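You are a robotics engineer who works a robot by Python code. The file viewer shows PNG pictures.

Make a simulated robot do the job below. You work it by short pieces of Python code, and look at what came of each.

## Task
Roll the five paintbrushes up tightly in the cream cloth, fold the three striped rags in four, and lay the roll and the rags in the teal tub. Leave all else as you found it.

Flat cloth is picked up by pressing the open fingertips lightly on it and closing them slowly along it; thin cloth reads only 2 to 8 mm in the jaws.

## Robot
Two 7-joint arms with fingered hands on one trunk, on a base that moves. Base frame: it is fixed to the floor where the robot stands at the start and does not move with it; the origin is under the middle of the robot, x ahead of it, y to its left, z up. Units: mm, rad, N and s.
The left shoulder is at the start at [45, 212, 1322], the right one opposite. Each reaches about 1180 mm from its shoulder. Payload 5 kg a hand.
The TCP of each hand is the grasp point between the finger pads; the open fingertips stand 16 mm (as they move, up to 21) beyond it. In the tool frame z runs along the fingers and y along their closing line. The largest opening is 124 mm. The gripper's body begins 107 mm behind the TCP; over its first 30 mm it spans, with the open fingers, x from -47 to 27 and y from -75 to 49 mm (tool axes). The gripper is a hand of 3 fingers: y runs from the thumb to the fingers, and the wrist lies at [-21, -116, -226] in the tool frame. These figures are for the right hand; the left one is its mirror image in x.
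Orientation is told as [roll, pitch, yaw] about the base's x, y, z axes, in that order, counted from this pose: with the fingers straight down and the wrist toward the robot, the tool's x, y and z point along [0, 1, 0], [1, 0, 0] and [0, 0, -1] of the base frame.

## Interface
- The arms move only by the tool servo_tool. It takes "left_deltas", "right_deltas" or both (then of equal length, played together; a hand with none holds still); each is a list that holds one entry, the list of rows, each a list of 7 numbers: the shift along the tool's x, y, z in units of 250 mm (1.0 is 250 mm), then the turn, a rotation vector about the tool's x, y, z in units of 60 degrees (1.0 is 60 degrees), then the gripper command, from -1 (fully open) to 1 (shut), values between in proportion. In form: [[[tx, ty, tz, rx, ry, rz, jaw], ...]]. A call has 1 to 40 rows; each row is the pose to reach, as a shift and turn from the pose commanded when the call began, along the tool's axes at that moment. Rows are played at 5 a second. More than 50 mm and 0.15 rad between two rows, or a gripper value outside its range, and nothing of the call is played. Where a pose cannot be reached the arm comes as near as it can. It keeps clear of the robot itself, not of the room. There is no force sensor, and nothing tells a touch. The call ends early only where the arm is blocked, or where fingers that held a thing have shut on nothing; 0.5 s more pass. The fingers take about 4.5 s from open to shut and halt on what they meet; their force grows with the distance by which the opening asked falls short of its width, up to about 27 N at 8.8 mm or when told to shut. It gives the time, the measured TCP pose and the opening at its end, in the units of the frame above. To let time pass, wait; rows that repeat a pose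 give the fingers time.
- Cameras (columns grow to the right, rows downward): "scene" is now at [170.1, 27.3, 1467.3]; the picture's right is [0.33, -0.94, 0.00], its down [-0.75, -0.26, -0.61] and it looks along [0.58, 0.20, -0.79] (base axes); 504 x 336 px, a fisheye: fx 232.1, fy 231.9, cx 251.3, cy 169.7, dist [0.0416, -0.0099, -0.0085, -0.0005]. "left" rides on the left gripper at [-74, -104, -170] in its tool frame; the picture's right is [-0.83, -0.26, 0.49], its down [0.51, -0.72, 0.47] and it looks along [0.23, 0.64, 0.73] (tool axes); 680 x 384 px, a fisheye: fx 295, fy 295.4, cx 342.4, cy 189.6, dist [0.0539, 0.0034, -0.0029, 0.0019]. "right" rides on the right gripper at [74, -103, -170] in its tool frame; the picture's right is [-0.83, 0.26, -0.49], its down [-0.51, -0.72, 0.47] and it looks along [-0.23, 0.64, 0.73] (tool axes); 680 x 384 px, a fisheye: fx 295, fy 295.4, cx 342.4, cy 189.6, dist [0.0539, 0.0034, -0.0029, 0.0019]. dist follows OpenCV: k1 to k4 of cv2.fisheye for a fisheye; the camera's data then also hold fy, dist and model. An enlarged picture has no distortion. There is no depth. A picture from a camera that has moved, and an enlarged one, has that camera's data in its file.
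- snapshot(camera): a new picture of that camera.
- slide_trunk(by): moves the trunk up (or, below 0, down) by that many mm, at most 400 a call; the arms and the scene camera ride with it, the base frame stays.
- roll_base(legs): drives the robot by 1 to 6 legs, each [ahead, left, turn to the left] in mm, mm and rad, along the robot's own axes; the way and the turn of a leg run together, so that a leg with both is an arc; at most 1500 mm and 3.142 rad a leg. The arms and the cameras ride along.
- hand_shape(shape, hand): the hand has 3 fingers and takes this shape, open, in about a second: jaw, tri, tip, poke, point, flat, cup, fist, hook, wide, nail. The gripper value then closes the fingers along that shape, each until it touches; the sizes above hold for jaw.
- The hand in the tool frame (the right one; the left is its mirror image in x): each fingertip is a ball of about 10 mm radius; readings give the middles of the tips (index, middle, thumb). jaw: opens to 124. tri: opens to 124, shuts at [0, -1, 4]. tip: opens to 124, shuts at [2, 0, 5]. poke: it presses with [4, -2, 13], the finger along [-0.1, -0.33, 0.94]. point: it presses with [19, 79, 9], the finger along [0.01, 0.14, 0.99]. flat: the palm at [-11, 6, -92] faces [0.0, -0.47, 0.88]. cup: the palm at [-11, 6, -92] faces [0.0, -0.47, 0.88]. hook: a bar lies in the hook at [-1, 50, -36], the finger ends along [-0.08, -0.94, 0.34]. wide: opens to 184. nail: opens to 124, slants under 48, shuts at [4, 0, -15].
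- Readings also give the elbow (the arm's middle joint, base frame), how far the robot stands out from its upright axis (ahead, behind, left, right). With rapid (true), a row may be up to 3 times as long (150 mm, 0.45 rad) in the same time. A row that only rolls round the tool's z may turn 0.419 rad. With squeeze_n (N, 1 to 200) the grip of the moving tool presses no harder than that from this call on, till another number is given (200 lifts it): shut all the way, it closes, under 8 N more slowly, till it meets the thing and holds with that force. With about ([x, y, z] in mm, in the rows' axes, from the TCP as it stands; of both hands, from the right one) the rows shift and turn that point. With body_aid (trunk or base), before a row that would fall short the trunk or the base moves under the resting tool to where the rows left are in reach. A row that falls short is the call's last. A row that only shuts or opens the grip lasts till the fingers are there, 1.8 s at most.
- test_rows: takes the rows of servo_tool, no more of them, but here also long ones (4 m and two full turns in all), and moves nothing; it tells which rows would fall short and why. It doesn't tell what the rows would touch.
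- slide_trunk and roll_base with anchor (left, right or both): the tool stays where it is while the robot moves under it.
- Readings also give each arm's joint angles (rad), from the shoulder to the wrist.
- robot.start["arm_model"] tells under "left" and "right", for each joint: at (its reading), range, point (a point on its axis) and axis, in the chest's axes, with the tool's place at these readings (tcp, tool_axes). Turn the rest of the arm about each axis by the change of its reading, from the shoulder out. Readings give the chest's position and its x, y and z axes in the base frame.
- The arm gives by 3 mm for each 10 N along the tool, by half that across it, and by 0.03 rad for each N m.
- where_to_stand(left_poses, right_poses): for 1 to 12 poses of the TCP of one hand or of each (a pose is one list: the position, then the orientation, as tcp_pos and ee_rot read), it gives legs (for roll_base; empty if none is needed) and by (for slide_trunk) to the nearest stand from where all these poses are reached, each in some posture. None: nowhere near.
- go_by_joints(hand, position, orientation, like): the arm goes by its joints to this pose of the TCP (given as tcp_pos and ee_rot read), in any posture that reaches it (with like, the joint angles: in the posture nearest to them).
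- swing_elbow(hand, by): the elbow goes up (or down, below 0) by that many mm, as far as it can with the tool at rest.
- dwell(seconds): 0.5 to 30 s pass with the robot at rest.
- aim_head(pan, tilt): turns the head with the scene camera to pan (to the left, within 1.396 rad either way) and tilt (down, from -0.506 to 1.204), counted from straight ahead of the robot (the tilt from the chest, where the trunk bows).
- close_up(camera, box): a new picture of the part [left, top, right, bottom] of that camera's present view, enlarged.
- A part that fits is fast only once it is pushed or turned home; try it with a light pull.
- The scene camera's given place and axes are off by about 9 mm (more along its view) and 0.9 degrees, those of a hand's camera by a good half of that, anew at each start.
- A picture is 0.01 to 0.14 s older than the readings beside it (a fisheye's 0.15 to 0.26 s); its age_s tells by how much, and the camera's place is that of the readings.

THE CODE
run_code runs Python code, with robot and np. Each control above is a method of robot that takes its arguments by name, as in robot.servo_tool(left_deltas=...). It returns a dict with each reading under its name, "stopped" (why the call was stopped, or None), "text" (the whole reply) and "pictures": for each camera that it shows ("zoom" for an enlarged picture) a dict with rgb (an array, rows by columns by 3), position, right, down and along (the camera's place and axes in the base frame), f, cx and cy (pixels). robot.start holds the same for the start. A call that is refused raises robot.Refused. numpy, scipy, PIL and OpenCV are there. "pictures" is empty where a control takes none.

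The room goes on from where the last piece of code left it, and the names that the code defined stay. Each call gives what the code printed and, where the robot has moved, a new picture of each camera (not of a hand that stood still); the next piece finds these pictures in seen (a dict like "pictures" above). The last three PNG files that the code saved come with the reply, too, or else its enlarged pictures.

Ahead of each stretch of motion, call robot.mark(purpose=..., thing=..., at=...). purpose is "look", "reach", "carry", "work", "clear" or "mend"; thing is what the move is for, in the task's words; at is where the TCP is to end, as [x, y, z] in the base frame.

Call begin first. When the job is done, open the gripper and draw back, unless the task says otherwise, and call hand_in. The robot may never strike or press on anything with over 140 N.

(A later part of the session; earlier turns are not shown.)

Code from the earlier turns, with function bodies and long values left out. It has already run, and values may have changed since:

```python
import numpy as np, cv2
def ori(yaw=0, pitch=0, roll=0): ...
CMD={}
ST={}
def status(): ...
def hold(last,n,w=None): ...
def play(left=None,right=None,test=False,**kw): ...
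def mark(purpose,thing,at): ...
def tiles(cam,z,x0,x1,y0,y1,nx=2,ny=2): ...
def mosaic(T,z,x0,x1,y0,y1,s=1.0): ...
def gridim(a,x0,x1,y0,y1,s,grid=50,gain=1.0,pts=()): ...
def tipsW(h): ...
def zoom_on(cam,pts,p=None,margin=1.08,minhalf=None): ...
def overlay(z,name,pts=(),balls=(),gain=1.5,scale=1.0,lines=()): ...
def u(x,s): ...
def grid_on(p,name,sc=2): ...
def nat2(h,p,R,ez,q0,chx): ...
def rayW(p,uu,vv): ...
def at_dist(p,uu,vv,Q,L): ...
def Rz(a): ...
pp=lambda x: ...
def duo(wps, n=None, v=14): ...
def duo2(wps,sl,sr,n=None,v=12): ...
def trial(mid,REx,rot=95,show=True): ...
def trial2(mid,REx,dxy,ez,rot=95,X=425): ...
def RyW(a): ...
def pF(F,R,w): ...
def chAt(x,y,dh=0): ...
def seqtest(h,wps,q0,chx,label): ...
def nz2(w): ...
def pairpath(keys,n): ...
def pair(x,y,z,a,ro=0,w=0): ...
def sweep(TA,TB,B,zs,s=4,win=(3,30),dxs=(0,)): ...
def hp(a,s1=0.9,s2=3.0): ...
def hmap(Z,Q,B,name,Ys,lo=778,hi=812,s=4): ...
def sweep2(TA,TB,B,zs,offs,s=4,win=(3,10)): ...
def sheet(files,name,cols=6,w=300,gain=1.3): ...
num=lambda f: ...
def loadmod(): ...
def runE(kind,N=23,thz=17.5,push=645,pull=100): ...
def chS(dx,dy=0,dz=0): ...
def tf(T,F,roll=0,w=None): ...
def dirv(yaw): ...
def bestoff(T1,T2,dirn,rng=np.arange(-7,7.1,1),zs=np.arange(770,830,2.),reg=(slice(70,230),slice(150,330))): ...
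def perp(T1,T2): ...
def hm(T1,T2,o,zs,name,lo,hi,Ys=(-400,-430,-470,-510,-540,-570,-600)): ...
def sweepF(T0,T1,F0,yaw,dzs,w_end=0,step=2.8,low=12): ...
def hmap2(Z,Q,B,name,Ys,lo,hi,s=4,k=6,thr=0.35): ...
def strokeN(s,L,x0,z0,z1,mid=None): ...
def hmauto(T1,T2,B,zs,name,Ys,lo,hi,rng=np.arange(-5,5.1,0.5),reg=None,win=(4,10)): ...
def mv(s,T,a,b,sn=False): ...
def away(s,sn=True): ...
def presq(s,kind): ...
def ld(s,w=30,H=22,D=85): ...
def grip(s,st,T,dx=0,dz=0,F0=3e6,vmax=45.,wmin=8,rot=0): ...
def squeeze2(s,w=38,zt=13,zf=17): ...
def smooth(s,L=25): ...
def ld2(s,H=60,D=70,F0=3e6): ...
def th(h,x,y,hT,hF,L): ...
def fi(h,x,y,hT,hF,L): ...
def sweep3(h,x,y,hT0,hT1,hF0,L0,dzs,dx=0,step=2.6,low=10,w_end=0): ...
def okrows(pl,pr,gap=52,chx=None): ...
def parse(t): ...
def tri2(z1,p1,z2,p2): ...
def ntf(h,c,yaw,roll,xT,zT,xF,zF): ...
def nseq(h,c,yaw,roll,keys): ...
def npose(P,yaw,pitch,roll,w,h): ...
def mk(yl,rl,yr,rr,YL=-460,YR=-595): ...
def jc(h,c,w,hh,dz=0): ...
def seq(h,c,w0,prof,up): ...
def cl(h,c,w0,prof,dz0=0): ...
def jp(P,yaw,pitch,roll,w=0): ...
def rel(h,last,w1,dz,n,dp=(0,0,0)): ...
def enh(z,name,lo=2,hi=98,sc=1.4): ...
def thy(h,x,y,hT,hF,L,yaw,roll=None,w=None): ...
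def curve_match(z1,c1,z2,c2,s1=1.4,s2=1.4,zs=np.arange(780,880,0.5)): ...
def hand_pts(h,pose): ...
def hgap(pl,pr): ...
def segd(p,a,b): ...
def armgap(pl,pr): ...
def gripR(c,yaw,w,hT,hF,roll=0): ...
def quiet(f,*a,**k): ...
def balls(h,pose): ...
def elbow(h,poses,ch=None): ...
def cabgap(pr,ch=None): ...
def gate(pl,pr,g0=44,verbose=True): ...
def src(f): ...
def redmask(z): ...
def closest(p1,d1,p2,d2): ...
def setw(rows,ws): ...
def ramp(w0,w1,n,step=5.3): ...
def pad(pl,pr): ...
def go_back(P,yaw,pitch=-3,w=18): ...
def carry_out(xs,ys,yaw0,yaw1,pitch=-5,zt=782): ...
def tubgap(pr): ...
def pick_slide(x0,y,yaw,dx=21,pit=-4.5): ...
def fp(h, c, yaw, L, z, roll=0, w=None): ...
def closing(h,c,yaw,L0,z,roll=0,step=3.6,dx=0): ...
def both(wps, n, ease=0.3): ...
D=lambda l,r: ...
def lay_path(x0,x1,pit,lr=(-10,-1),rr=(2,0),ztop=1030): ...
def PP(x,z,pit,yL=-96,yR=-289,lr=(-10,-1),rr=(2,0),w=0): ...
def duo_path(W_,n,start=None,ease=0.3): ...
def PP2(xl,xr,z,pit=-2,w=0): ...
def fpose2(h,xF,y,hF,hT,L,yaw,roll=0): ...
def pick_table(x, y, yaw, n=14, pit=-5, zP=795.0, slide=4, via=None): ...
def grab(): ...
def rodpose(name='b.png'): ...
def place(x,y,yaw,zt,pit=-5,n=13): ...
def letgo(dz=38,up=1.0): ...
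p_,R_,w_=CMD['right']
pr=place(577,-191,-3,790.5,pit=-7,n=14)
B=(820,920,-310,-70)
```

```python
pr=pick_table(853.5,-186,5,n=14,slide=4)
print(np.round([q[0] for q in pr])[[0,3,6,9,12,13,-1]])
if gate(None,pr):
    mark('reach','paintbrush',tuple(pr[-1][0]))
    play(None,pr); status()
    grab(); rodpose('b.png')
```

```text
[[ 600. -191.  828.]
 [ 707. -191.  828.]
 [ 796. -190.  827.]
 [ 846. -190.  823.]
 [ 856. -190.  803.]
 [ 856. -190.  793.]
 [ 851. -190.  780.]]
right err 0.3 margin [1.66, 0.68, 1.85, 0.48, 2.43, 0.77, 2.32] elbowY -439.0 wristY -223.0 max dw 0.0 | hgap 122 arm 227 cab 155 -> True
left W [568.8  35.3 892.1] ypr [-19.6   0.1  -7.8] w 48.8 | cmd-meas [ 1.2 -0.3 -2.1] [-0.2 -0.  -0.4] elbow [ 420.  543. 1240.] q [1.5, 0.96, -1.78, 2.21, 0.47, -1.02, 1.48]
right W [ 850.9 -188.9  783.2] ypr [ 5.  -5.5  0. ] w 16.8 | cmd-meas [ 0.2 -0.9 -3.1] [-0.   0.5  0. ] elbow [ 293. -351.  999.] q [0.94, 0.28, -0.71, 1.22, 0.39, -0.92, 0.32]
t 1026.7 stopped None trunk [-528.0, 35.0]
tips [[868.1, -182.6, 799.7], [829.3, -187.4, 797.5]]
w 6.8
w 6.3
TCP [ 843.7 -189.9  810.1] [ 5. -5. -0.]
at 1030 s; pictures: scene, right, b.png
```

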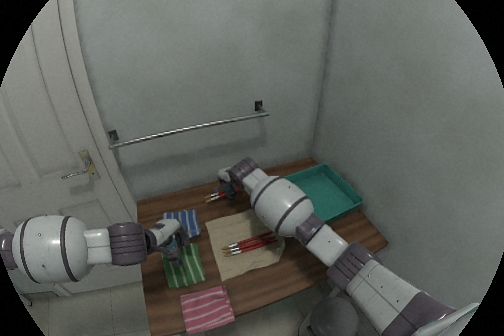

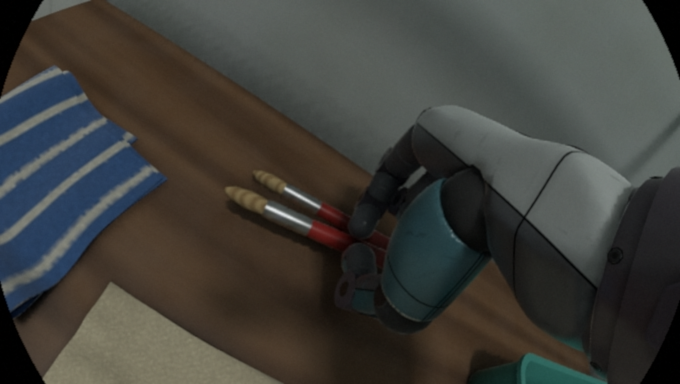

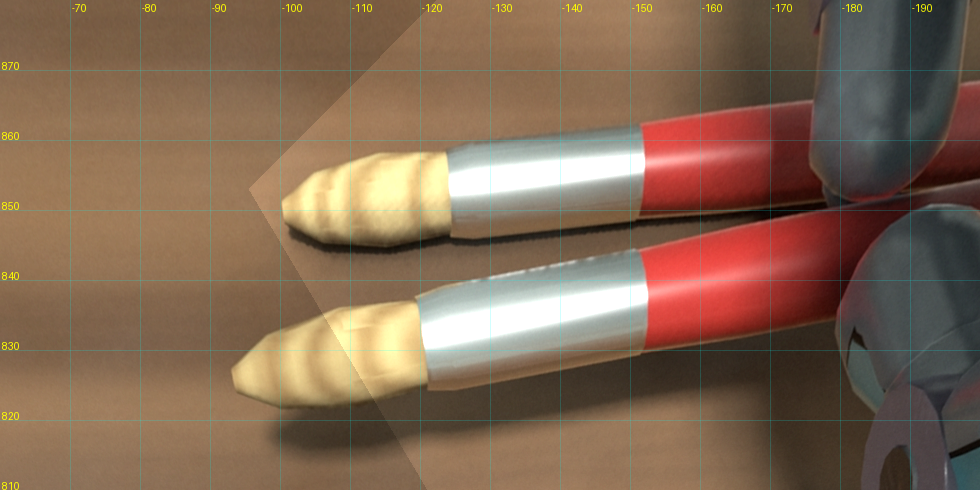

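```python
pr=place(598.5,-192,-6,798,pit=-5,n=14)
if gate(None,pr):
    mark('carry','paintbrush',(598.5,-192,798))
    play(None,pr,squeeze_n=8); status(); print(tipsW('right'))
    B=(560,640,-230,-70)
    gridim(mosaic(tiles('right',804,*B,1,2),804,*B,s=6),*B,6,grid=10,gain=1.5).save('b.png')
    z=zoom_on('left',[(570,-90,785),(620,-90,785),(570,-300,785),(620,-300,810)]); overlay(z,'a.png',gain=1.6,scale=1.3)
```

```text
right err 0.2 margin [1.64, 0.71, 1.87, 0.52, 2.47, 0.72, 2.29] elbowY -427.0 wristY -222.0 max dw 0.0 | hgap 121 arm 226 cab 147 -> True
left W [569.4  35.2 892. ] ypr [-19.6   0.1  -7.8] w 48.8 | cmd-meas [ 0.6 -0.2 -2. ] [-0.2 -0.  -0.4] elbow [ 420.  544. 1240.] q [1.5, 0.96, -1.78, 2.22, 0.47, -1.02, 1.48]
right W [ 598.5 -192.5  797.7] ypr [-5.9 -5.3  0.3] w 6.3 | cmd-meas [0.  0.5 0.3] [-0.3  0.3 -0.1] elbow [  89. -430.  938.] q [0.49, 0.53, -0.65, 1.98, 0.1, -1.23, 0.73]
t 1033.1 stopped None trunk [-528.0, 35.0]
[[ 610.6 -187.9  812.7]
 [ 586.1 -204.9  867.4]
 [ 582.3 -188.2  813.7]]
at 1033 s; pictures: scene, right, b.png, a.png
```

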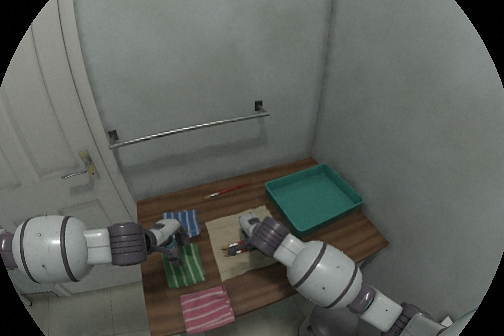

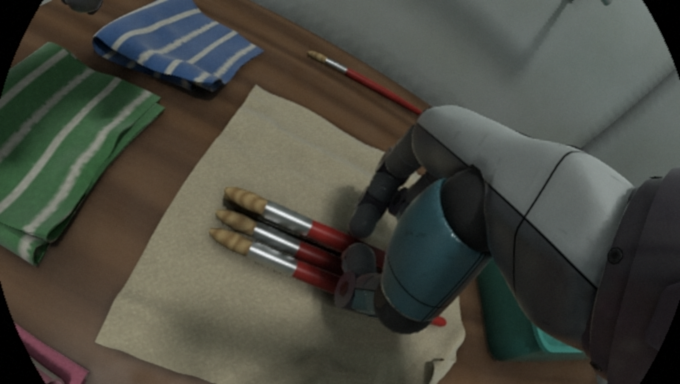

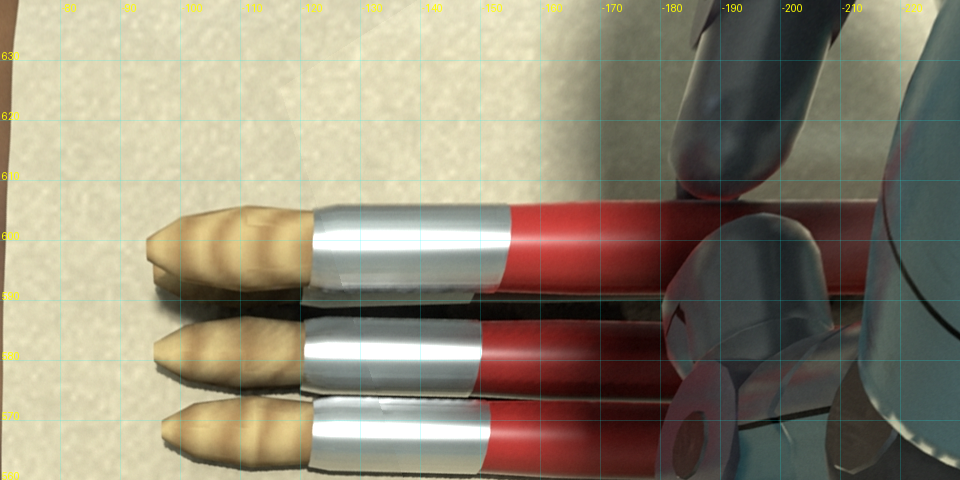

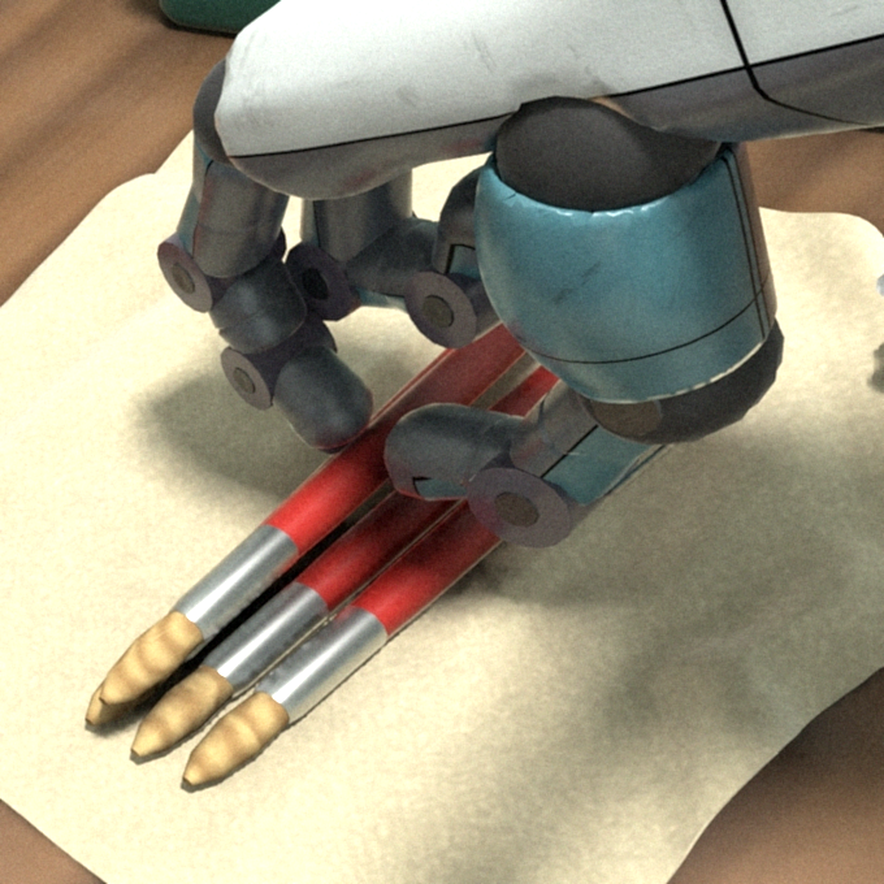

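```python
mark('clear','paintbrush',(606,-192,830))
play(None,letgo(dz=32),squeeze_n=8); status()
B=(550,640,-300,-70)
gridim(mosaic(tiles('right',793,*B,1,2),793,*B,s=4.4),*B,4.4,grid=10,gain=1.5).save('b.png')
z=zoom_on('left',[(570,-90,785),(620,-90,785),(570,-300,785),(620,-300,810)]); overlay(z,'a.png',gain=1.4,scale=1.3)
B=(850,930,-310,-70)
gridim(mosaic(tiles('right',788,*B,1,2),788,*B,s=4),*B,4,grid=10,gain=1.5).save('c.png')
```

```text
left W [569.6  35.4 891.8] ypr [-19.6   0.1  -7.8] w 48.8 | cmd-meas [ 0.4 -0.4 -1.8] [-0.2 -0.  -0.4] elbow [ 420.  543. 1240.] q [1.5, 0.96, -1.78, 2.22, 0.47, -1.02, 1.48]
right W [ 606.1 -191.5  829.4] ypr [-5.8 -5.3  0.3] w 16.3 | cmd-meas [ 0.4 -0.5  0.6] [-0.3  0.3 -0.2] elbow [ 104. -431.  942.] q [0.53, 0.52, -0.63, 2.01, 0.13, -1.29, 0.71]
t 1035.1 stopped None trunk [-528.0, 35.0]
at 1035 s; pictures: scene, right, b.png, a.png, c.png
```

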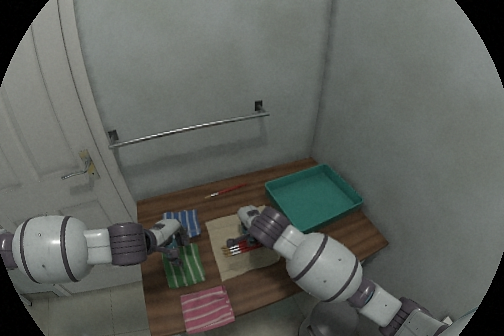

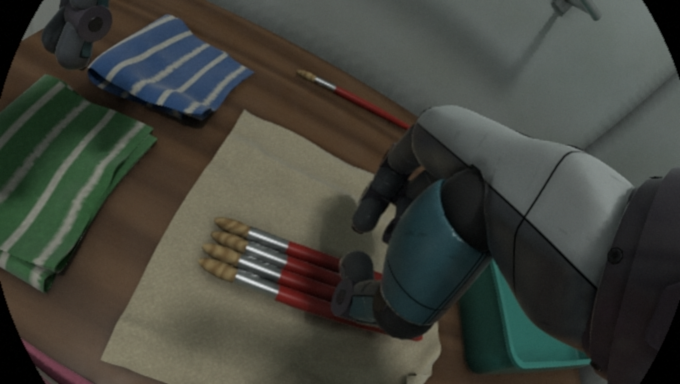

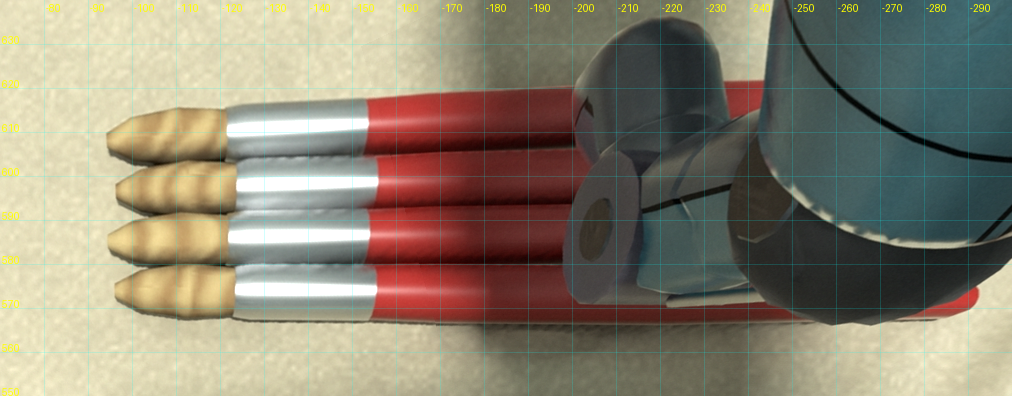

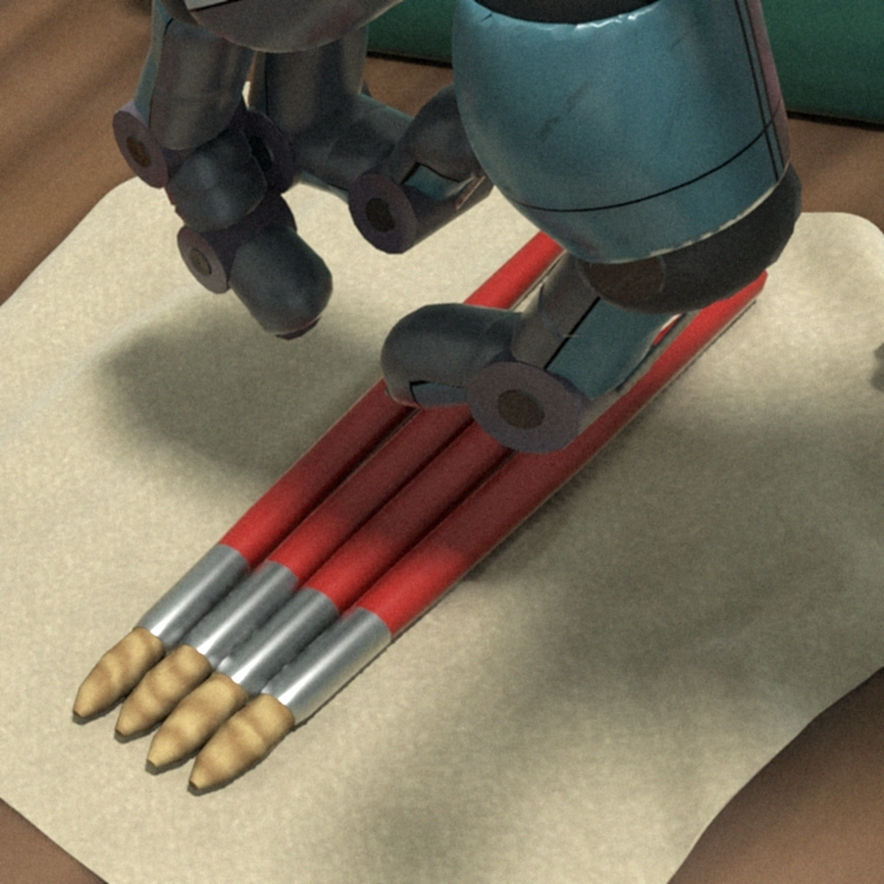

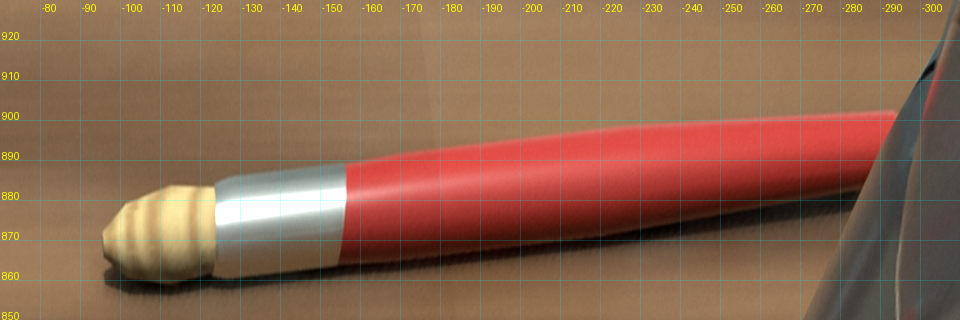

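```python
pr=pick_table(885,-191,4,n=14,slide=2)
if gate(None,pr):
    mark('reach','paintbrush',tuple(pr[-1][0]))
    play(None,pr); status()
    grab(); rodpose('b.png')
    B=(550,640,-310,-70)
    gridim(mosaic(tiles('left',790,*B,1,2),790,*B,s=4.4),*B,4.4,grid=10,gain=1.4).save('a.png')
```

```text
right err 0.2 margin [1.71, 0.63, 1.86, 0.54, 2.43, 0.71, 2.31] elbowY -426.0 wristY -226.0 max dw 0.0 | hgap 119 arm 224 cab 176 -> True
left W [569.4  35.3 891.9] ypr [-19.6   0.1  -7.8] w 48.8 | cmd-meas [ 0.6 -0.3 -1.9] [-0.2 -0.  -0.4] elbow [ 420.  543. 1240.] q [1.5, 0.96, -1.78, 2.22, 0.47, -1.02, 1.48]
right W [ 885.4 -194.1  781.1] ypr [ 4.1 -5.2  0.2] w 16.3 | cmd-meas [-0.8 -0.8 -1. ] [-0.2  0.2 -0.1] elbow [ 322. -332. 1016.] q [1.0, 0.23, -0.7, 1.07, 0.41, -0.87, 0.28]
t 1039.0 stopped None trunk [-528.0, 35.0]
tips [[903.4, -188.6, 797.5], [863.9, -193.0, 796.3]]
w 5.2
w 5.1
TCP [ 877.1 -194.9  810.1] [ 4. -5.  0.]
at 1042 s; pictures: scene, right, b.png, a.png
```

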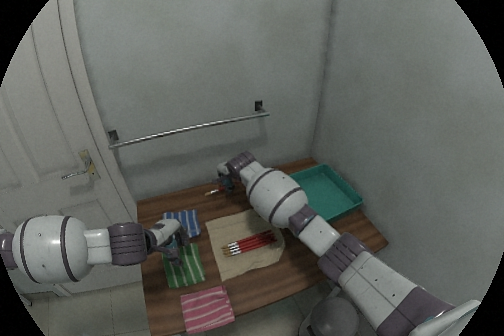

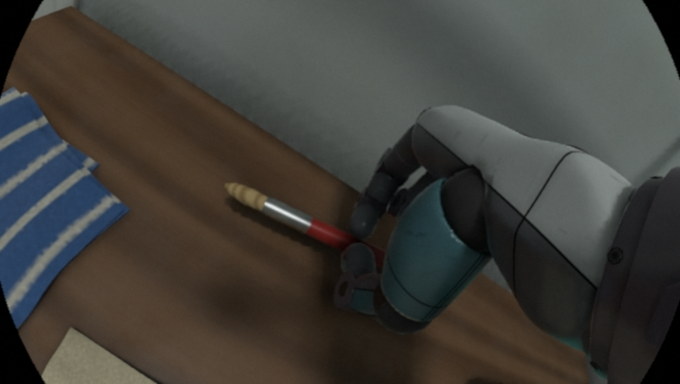

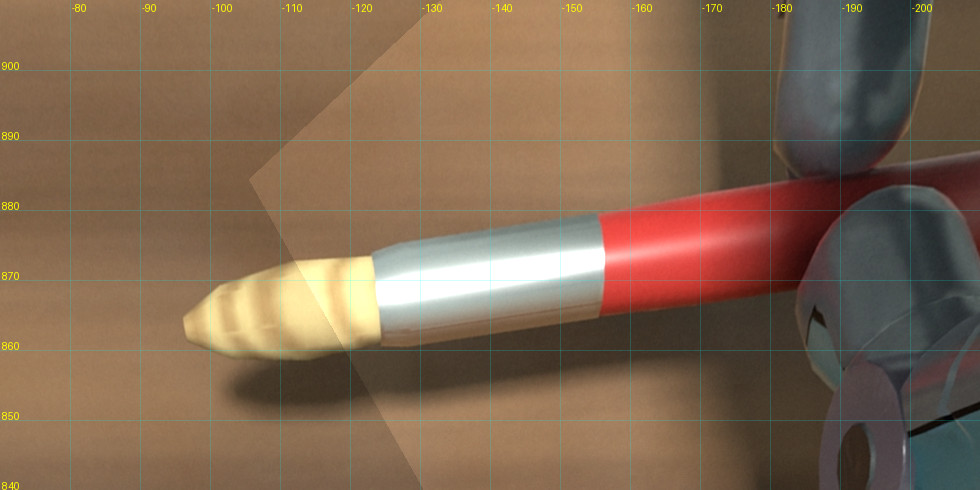

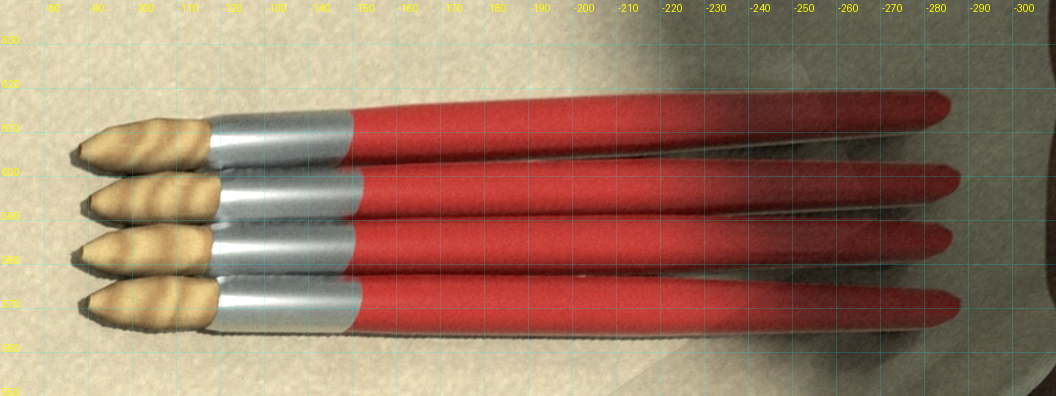

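```python
pr=place(607,-193,-2,798,pit=-5,n=14)
if gate(None,pr):
    mark('carry','paintbrush',(607,-193,798))
    play(None,pr,squeeze_n=8); status(); print(tipsW('right'))
    B=(560,640,-230,-70)
    gridim(mosaic(tiles('right',804,*B,1,2),804,*B,s=6),*B,6,grid=10,gain=1.5).save('b.png')
    z=zoom_on('left',[(570,-90,785),(620,-90,785),(570,-300,785),(620,-300,810)]); overlay(z,'a.png',gain=1.6,scale=1.3)
```

```text
right err 0.3 margin [1.66, 0.66, 1.88, 0.54, 2.46, 0.76, 2.35] elbowY -435.0 wristY -225.0 max dw 0.0 | hgap 126 arm 232 cab 155 -> True
left W [569.4  35.2 892. ] ypr [-19.6   0.1  -7.8] w 48.8 | cmd-meas [ 0.6 -0.2 -2. ] [-0.2 -0.  -0.4] elbow [ 420.  544. 1239.] q [1.5, 0.96, -1.78, 2.22, 0.47, -1.02, 1.48]
right W [ 607.4 -193.3  797.5] ypr [-1.7 -5.4 -0.1] w 5.1 | cmd-meas [-0.4  0.3  0.5] [ 0.1  0.4 -0.3] elbow [  96. -436.  943.] q [0.51, 0.54, -0.65, 1.96, 0.16, -1.19, 0.65]
t 1045.6 stopped None trunk [-528.0, 35.0]
[[ 618.3 -187.3  813.2]
 [ 597.2 -205.   867.7]
 [ 591.2 -190.1  813.1]]
at 1046 s; pictures: scene, right, b.png, a.png
```

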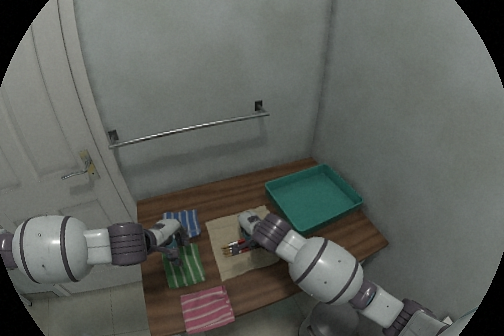

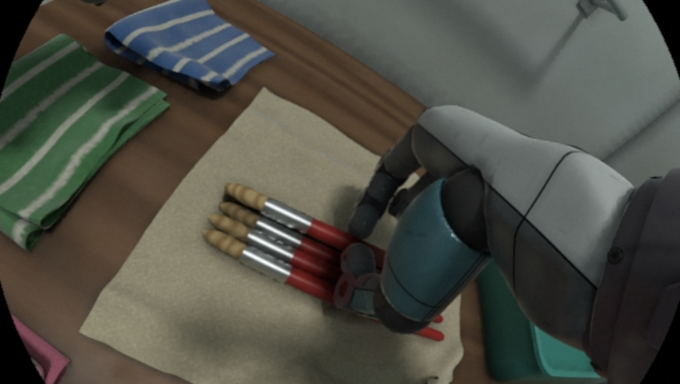

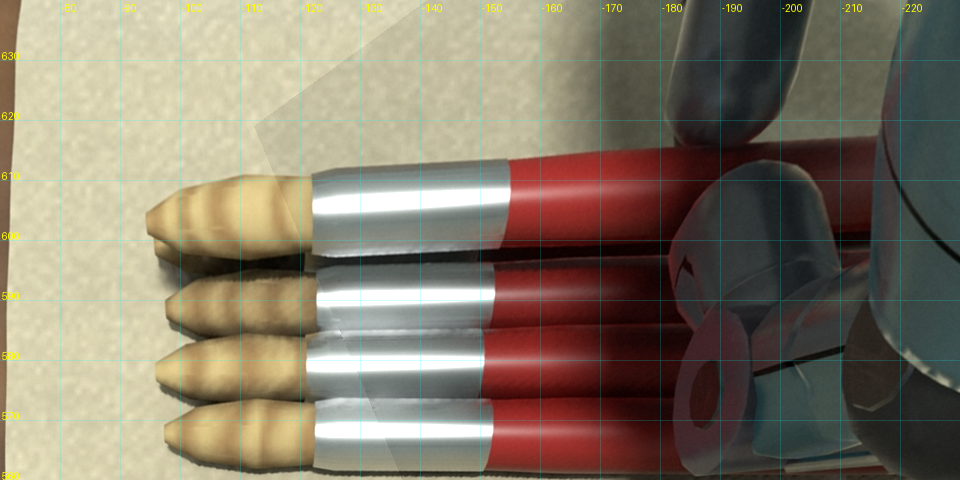

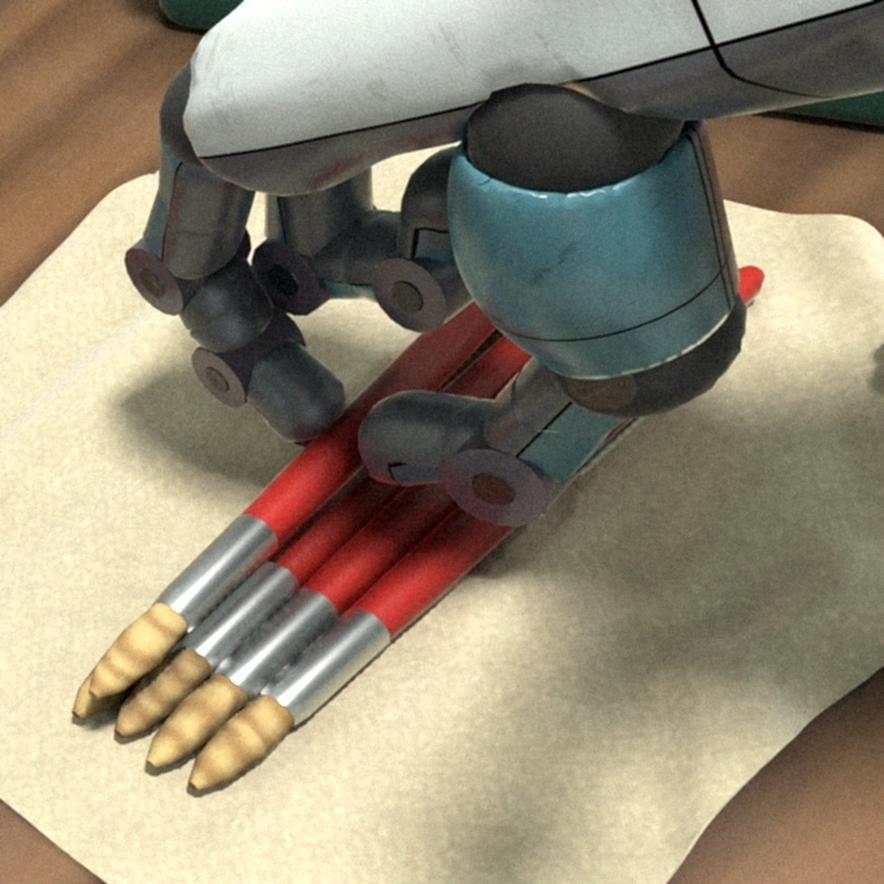

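```python
mark('clear','paintbrush',(598,-192,826))
p_,R_,_=CMD['right']
pr=[(p_+[0,0,-0.8],R_,0),(p_+[0,0,-0.8],R_,8),(p_+[0,0,-0.3],R_,13),(p_+[0,0,2],R_,17),(p_+[0,0,10],R_,18),(p_+[-3,0,20],R_,18),(p_+[-9,0,28],R_,18)]
play(None,pr,squeeze_n=8); status()
B=(550,640,-300,-70)
gridim(mosaic(tiles('right',790,*B,1,2),790,*B,s=4.4),*B,4.4,grid=10,gain=1.5).save('b.png')
z=zoom_on('left',[(570,-90,785),(620,-90,785),(570,-300,785),(620,-300,810)]); overlay(z,'a.png',gain=1.4,scale=1.3)
```

```text
left W [569.3  35.4 891.9] ypr [-19.6   0.1  -7.8] w 48.8 | cmd-meas [ 0.7 -0.4 -1.9] [-0.2 -0.  -0.4] elbow [ 420.  544. 1239.] q [1.5, 0.96, -1.78, 2.22, 0.47, -1.02, 1.48]
right W [ 598.3 -193.1  825.9] ypr [-1.7 -5.4  0. ] w 17.4 | cmd-meas [-0.3  0.1  0.1] [ 0.   0.4 -0.3] elbow [  95. -442.  947.] q [0.52, 0.55, -0.63, 2.02, 0.18, -1.25, 0.65]
t 1047.9 stopped None trunk [-528.0, 35.0]
at 1048 s; pictures: scene, right, b.png, a.png
```

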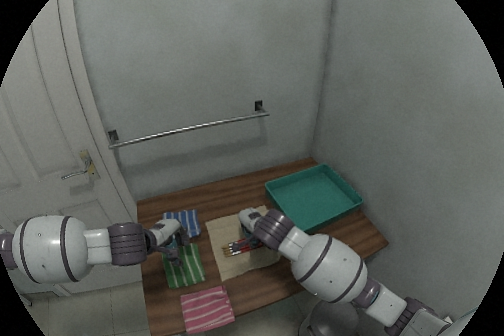

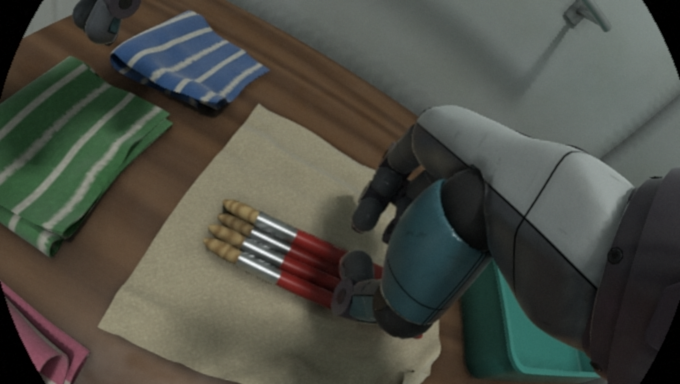

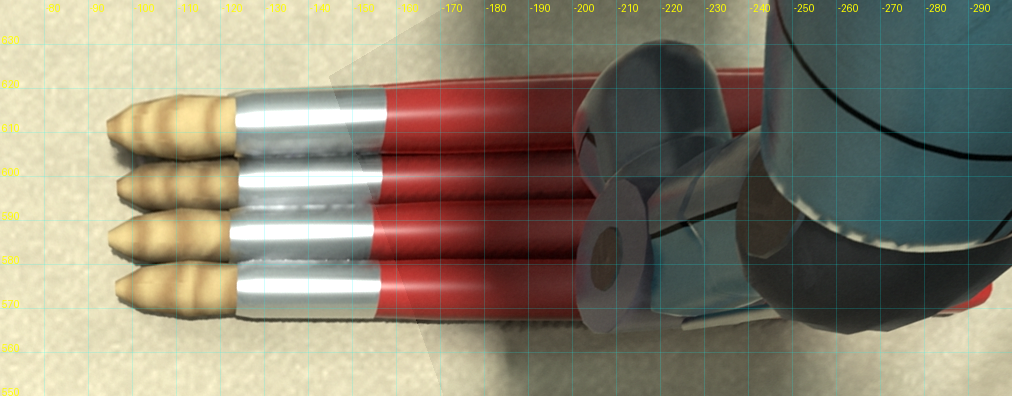

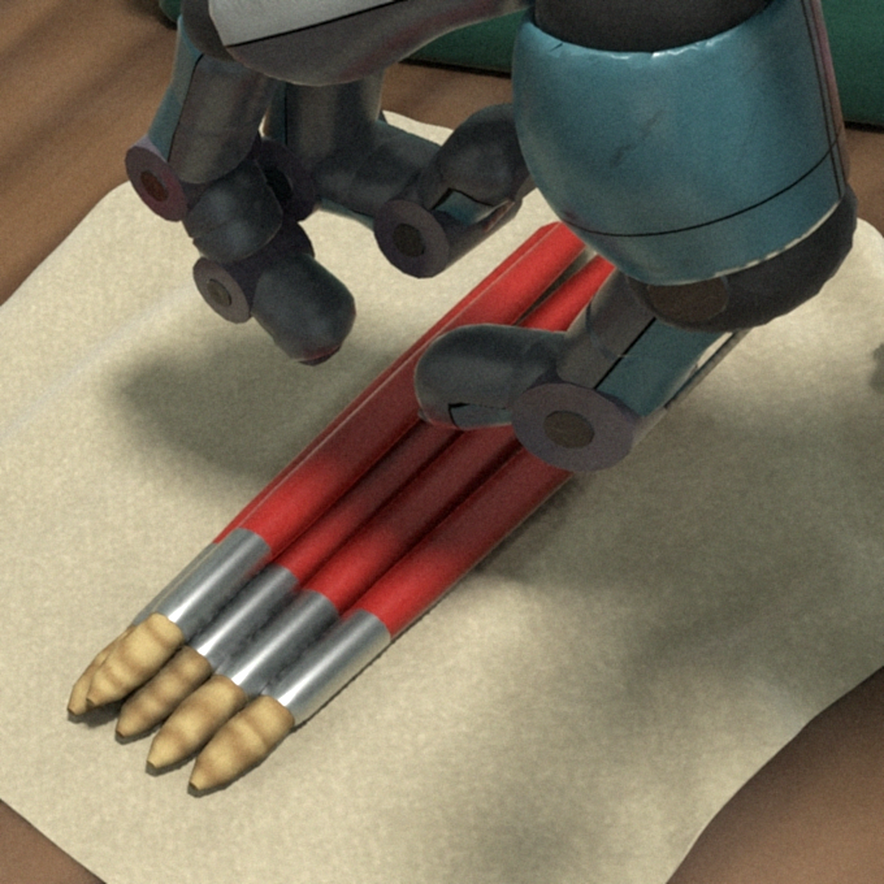

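```python
R_=ori(-2,-6,0)
pr=[(np.array([x,-193,z]),R_,18) for x,z in ((588,820),(578,809),(574,799),(573.5,793),(573,791),(567,791),(560,790.3),(553,788),(547,785.5),(544,784.5))]
if gate(None,pr):
    mark('reach','paintbrush',(544,-193,784.5))
    play(None,pr); status(); print(tipsW('right'))
    B=(510,640,-300,-70)
    gridim(mosaic(tiles('right',790,*B,1,2),790,*B,s=4.4),*B,4.4,grid=10,gain=1.5).save('b.png')
    z=zoom_on('left',[(520,-90,785),(620,-90,785),(520,-300,785),(620,-300,810)]); overlay(z,'a.png',gain=1.4,scale=1.3)
```

```text
right err 0.3 margin [1.53, 0.96, 1.93, 0.44, 2.71, 0.77, 2.29] elbowY -450.0 wristY -209.0 max dw 0 | hgap 162 arm 236 cab 111 -> True
left W [569.   35.2 892. ] ypr [-19.6   0.1  -7.8] w 48.8 | cmd-meas [ 1.  -0.2 -2. ] [-0.2 -0.  -0.4] elbow [ 420.  543. 1240.] q [1.5, 0.96, -1.78, 2.21, 0.47, -1.02, 1.48]
right W [ 544.8 -192.8  786.4] ypr [-1.8 -6.3  0.3] w 18.0 | cmd-meas [-0.8 -0.2 -1.9] [-0.3  0.3 -0.3] elbow [  37. -452.  944.] q [0.38, 0.6, -0.64, 2.07, 0.09, -1.16, 0.71]
t 1050.1 stopped None trunk [-528.0, 35.0]
[[ 561.2 -188.2  802.5]
 [ 534.3 -203.5  842.8]
 [ 523.  -190.   801.2]]
at 1050 s; pictures: scene, right, b.png, a.png
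```

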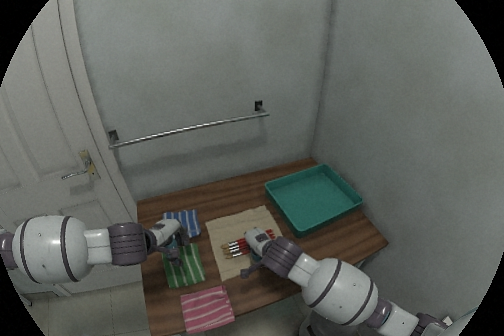

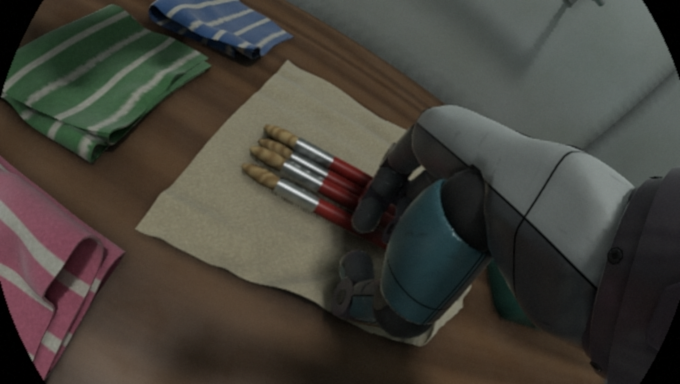

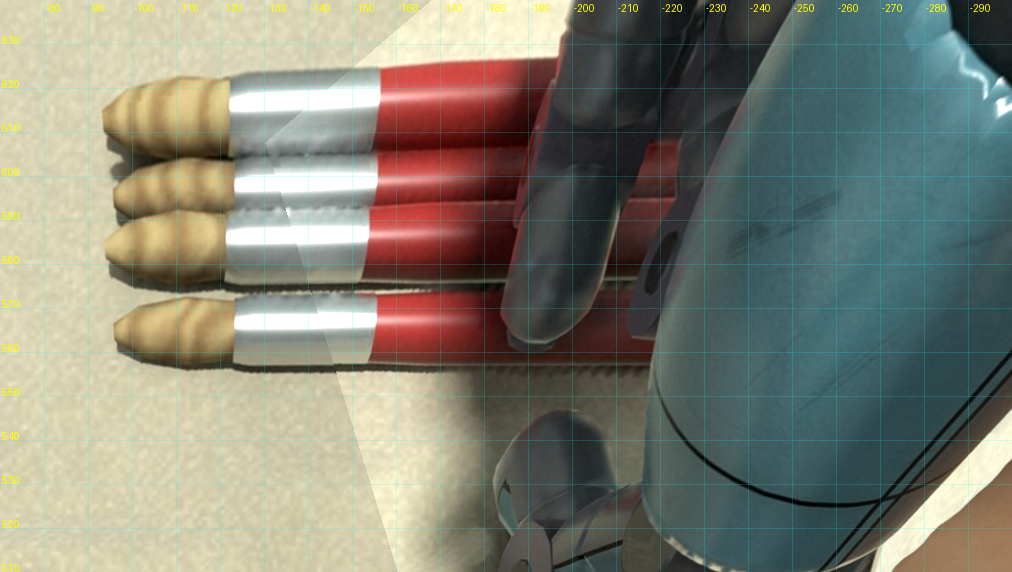

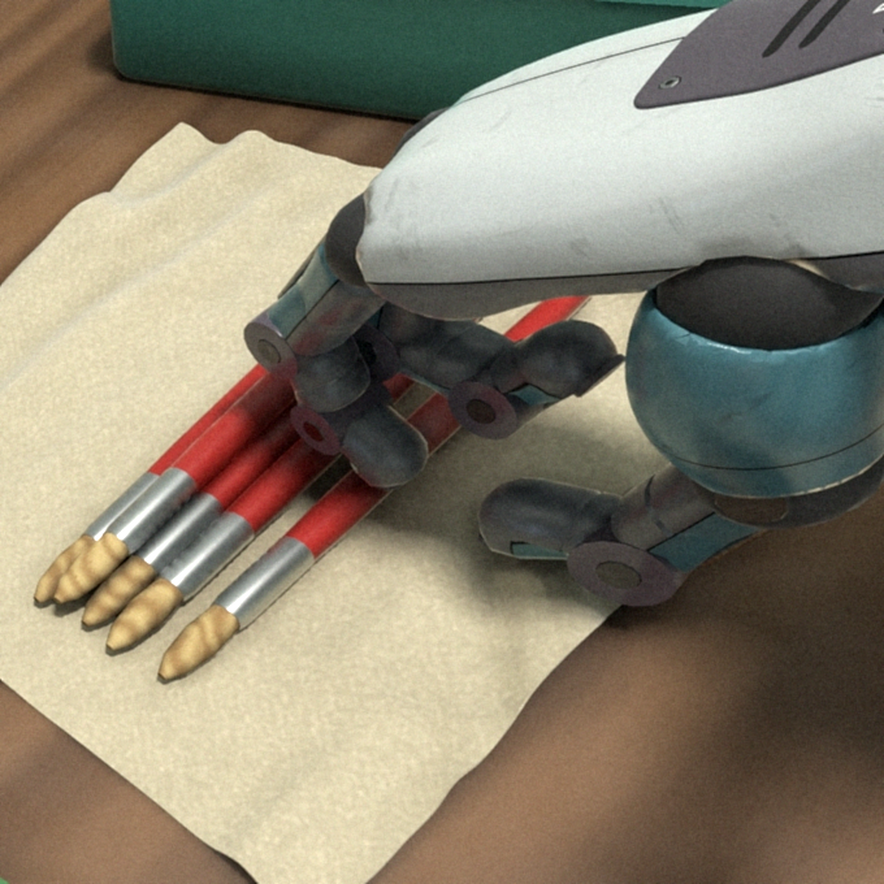

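```python
R_=ori(-2,-6,0)
pr=[(np.array([x,-193,z]),R_,18) for x,z in ((545,792),(550,797),(557,797),(559,793),(559,789),(558,786.5),(555,785),(552,784.3))]
if gate(None,pr):
    mark('mend','paintbrush',(552,-193,784.3))
    play(None,pr); status(); print(tipsW('right'))
    B=(510,640,-300,-70)
    gridim(mosaic(tiles('right',790,*B,1,2),790,*B,s=4.4),*B,4.4,grid=10,gain=1.5).save('b.png')
    z=zoom_on('left',[(520,-150,785),(620,-150,785),(520,-230,785),(620,-230,810)]); overlay(z,'a.png',gain=1.4,scale=1.3)
```

```text
right err 0.1 margin [1.54, 0.98, 1.92, 0.43, 2.75, 0.82, 2.29] elbowY -452.0 wristY -209.0 max dw 0 | hgap 170 arm 244 cab 114 -> True
left W [569.3  35.3 892. ] ypr [-19.6   0.1  -7.8] w 48.8 | cmd-meas [ 0.7 -0.3 -2. ] [-0.2 -0.  -0.4] elbow [ 420.  543. 1240.] q [1.5, 0.96, -1.78, 2.22, 0.47, -1.02, 1.48]
right W [ 552.5 -193.2  784.2] ypr [-1.7 -6.5  0.1] w 18.1 | cmd-meas [-0.5  0.2  0.1] [-0.1  0.5 -0.3] elbow [  42. -448.  942.] q [0.39, 0.59, -0.64, 2.05, 0.09, -1.15, 0.7]
t 1052.2 stopped None trunk [-528.0, 35.0]
[[ 569.5 -188.8  799.8]
 [ 541.7 -203.8  840.6]
 [ 530.6 -190.4  798.9]]
at 1053 s; pictures: scene, right, b.png, a.png
```

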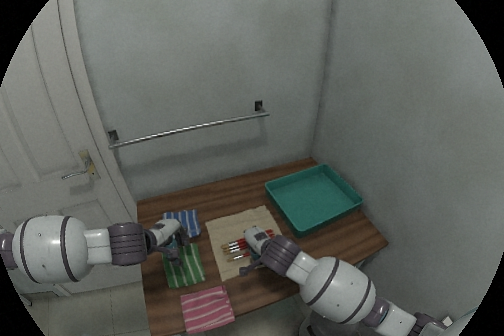

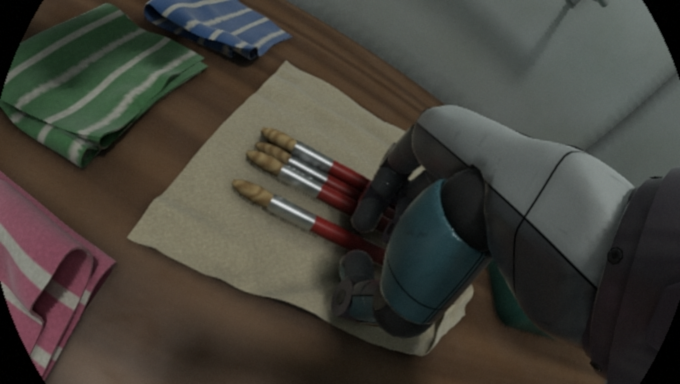

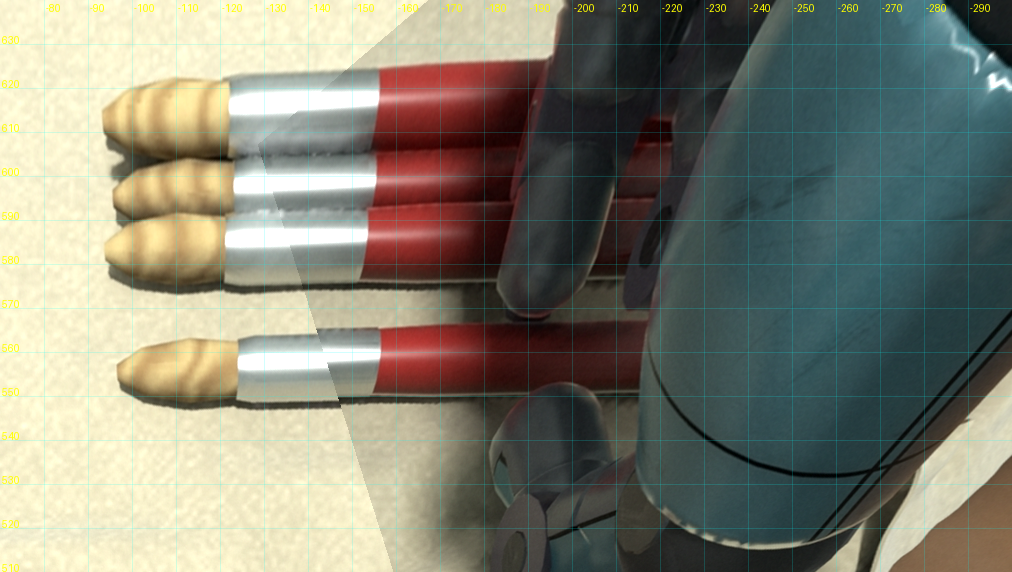

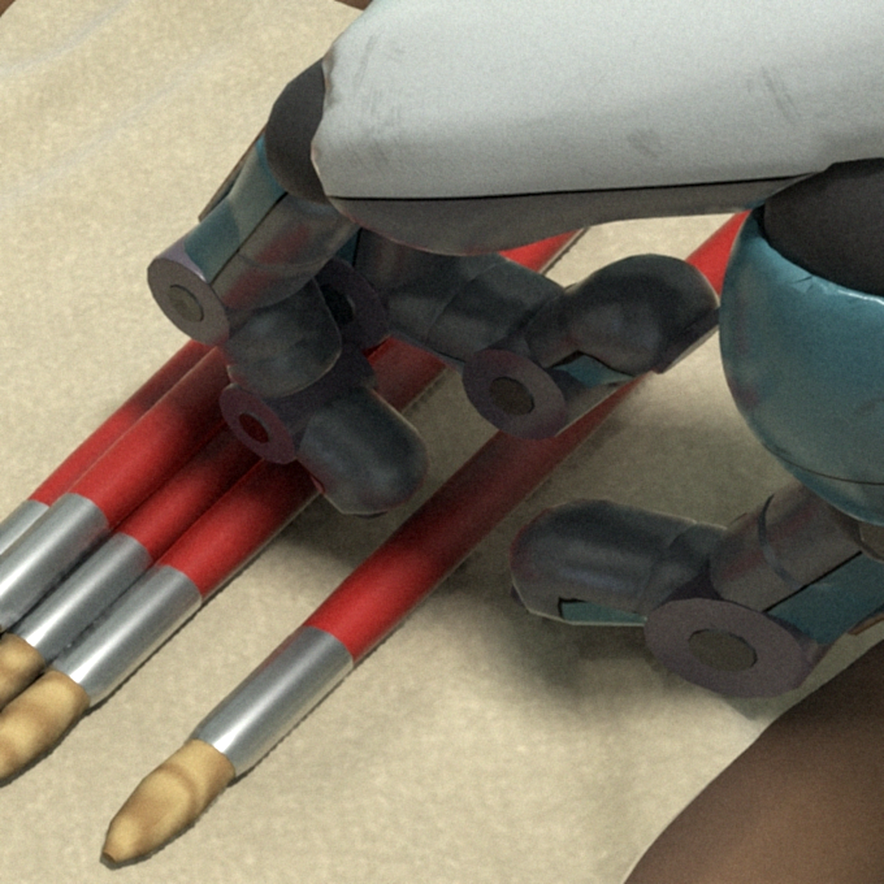

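```python
mark('carry','paintbrush',(556,-193,806))
play(None,hold(tuple(CMD['right']),3,0),squeeze_n=8); print('w',ST['right_grip_width'])
p_,R_,_=CMD['right']
play(None,[(p_+[dx,0,dz],R_,0) for dx,dz in ((0,4),(0,11),(2,18),(6,23))],squeeze_n=8); print('w',ST['right_grip_width'])
rodpose('b.png')
B=(550,640,-310,-70)
gridim(mosaic(tiles('left',790,*B,1,2),790,*B,s=4.4),*B,4.4,grid=10,gain=1.4).save('a.png')
```

```text
w 5.2
w 5.2
TCP [ 558.  -193.   807.3] [-2. -6.  0.]
at 1056 s; pictures: scene, right, b.png, a.png
```

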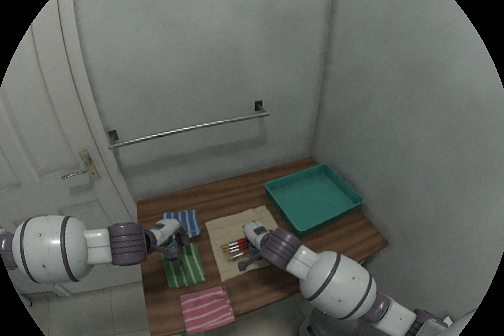

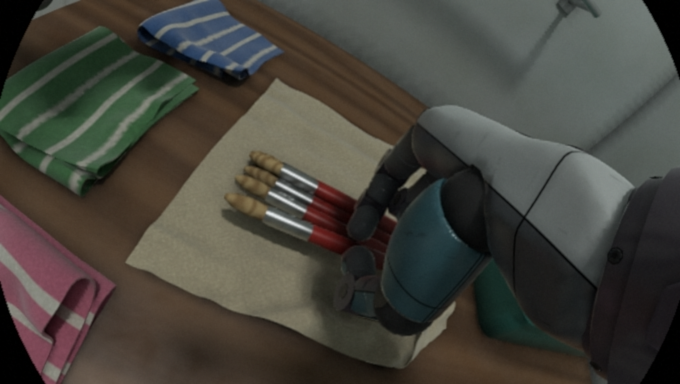

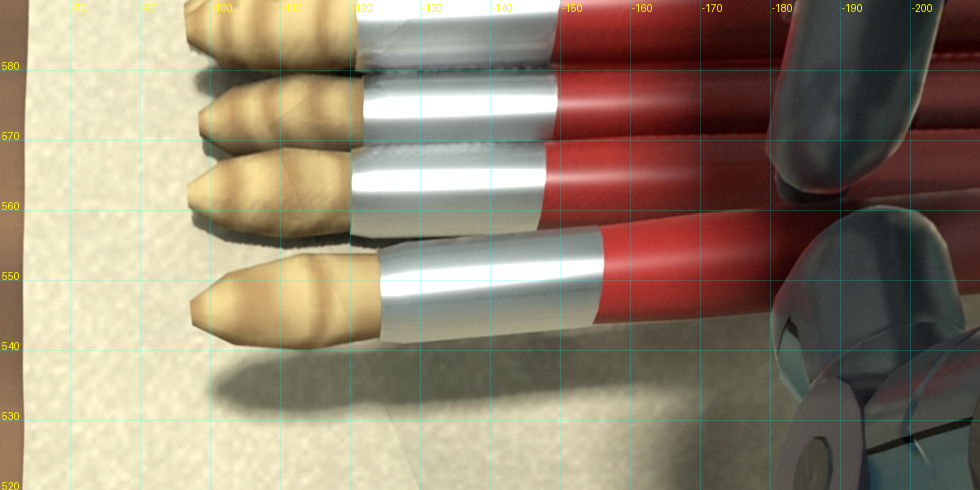

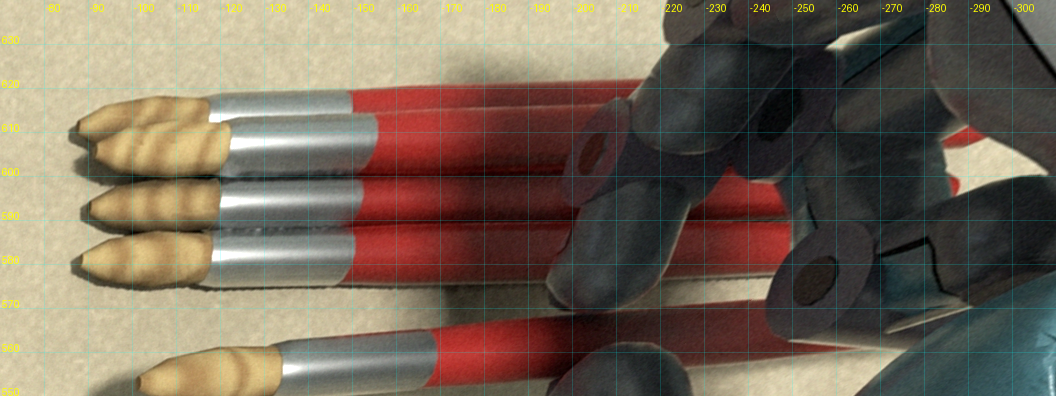

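```python
R1=ori(-6,-7,0)
pr=[(np.array([568,-192.7,811]),ori(-3,-6,0),0),(np.array([582,-192.3,812]),ori(-5,-7,0),0),(np.array([592,-192,809]),R1,0),(np.array([596,-192,804]),R1,0),(np.array([596.5,-192,801]),R1,0),(np.array([596.5,-192,800]),R1,0)]
if gate(None,pr):
    mark('carry','paintbrush',(596.5,-192,800))
    play(None,pr,squeeze_n=8); status(); print(tipsW('right'))
    B=(560,640,-230,-70)
    gridim(mosaic(tiles('right',806,*B,1,2),806,*B,s=6),*B,6,grid=10,gain=1.5).save('b.png')
    z=zoom_on('left',[(570,-90,785),(620,-90,785),(570,-300,785),(620,-300,810)]); overlay(z,'a.png',gain=1.6,scale=1.3)
```

```text
right err 0.2 margin [1.59, 0.92, 1.94, 0.45, 2.75, 0.77, 2.28] elbowY -443.0 wristY -207.0 max dw 0 | hgap 149 arm 227 cab 129 -> True
left W [569.4  35.3 891.9] ypr [-19.6   0.1  -7.8] w 48.8 | cmd-meas [ 0.6 -0.3 -1.9] [-0.2 -0.  -0.4] elbow [ 420.  543. 1240.] q [1.5, 0.96, -1.78, 2.21, 0.47, -1.02, 1.48]
right W [ 597.1 -191.7  799.4] ypr [-6.1 -7.3  0. ] w 5.2 | cmd-meas [-0.6 -0.3  0.6] [0.  0.3 0.1] elbow [  79. -425.  934.] q [0.46, 0.52, -0.64, 1.99, 0.05, -1.21, 0.73]
t 1057.5 stopped None trunk [-528.0, 35.0]
[[ 605.8 -186.5  814.4]
 [ 584.2 -202.7  869.2]
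 [ 580.  -186.7  813.2]]
at 1058 s; pictures: scene, right, b.png, a.png
```

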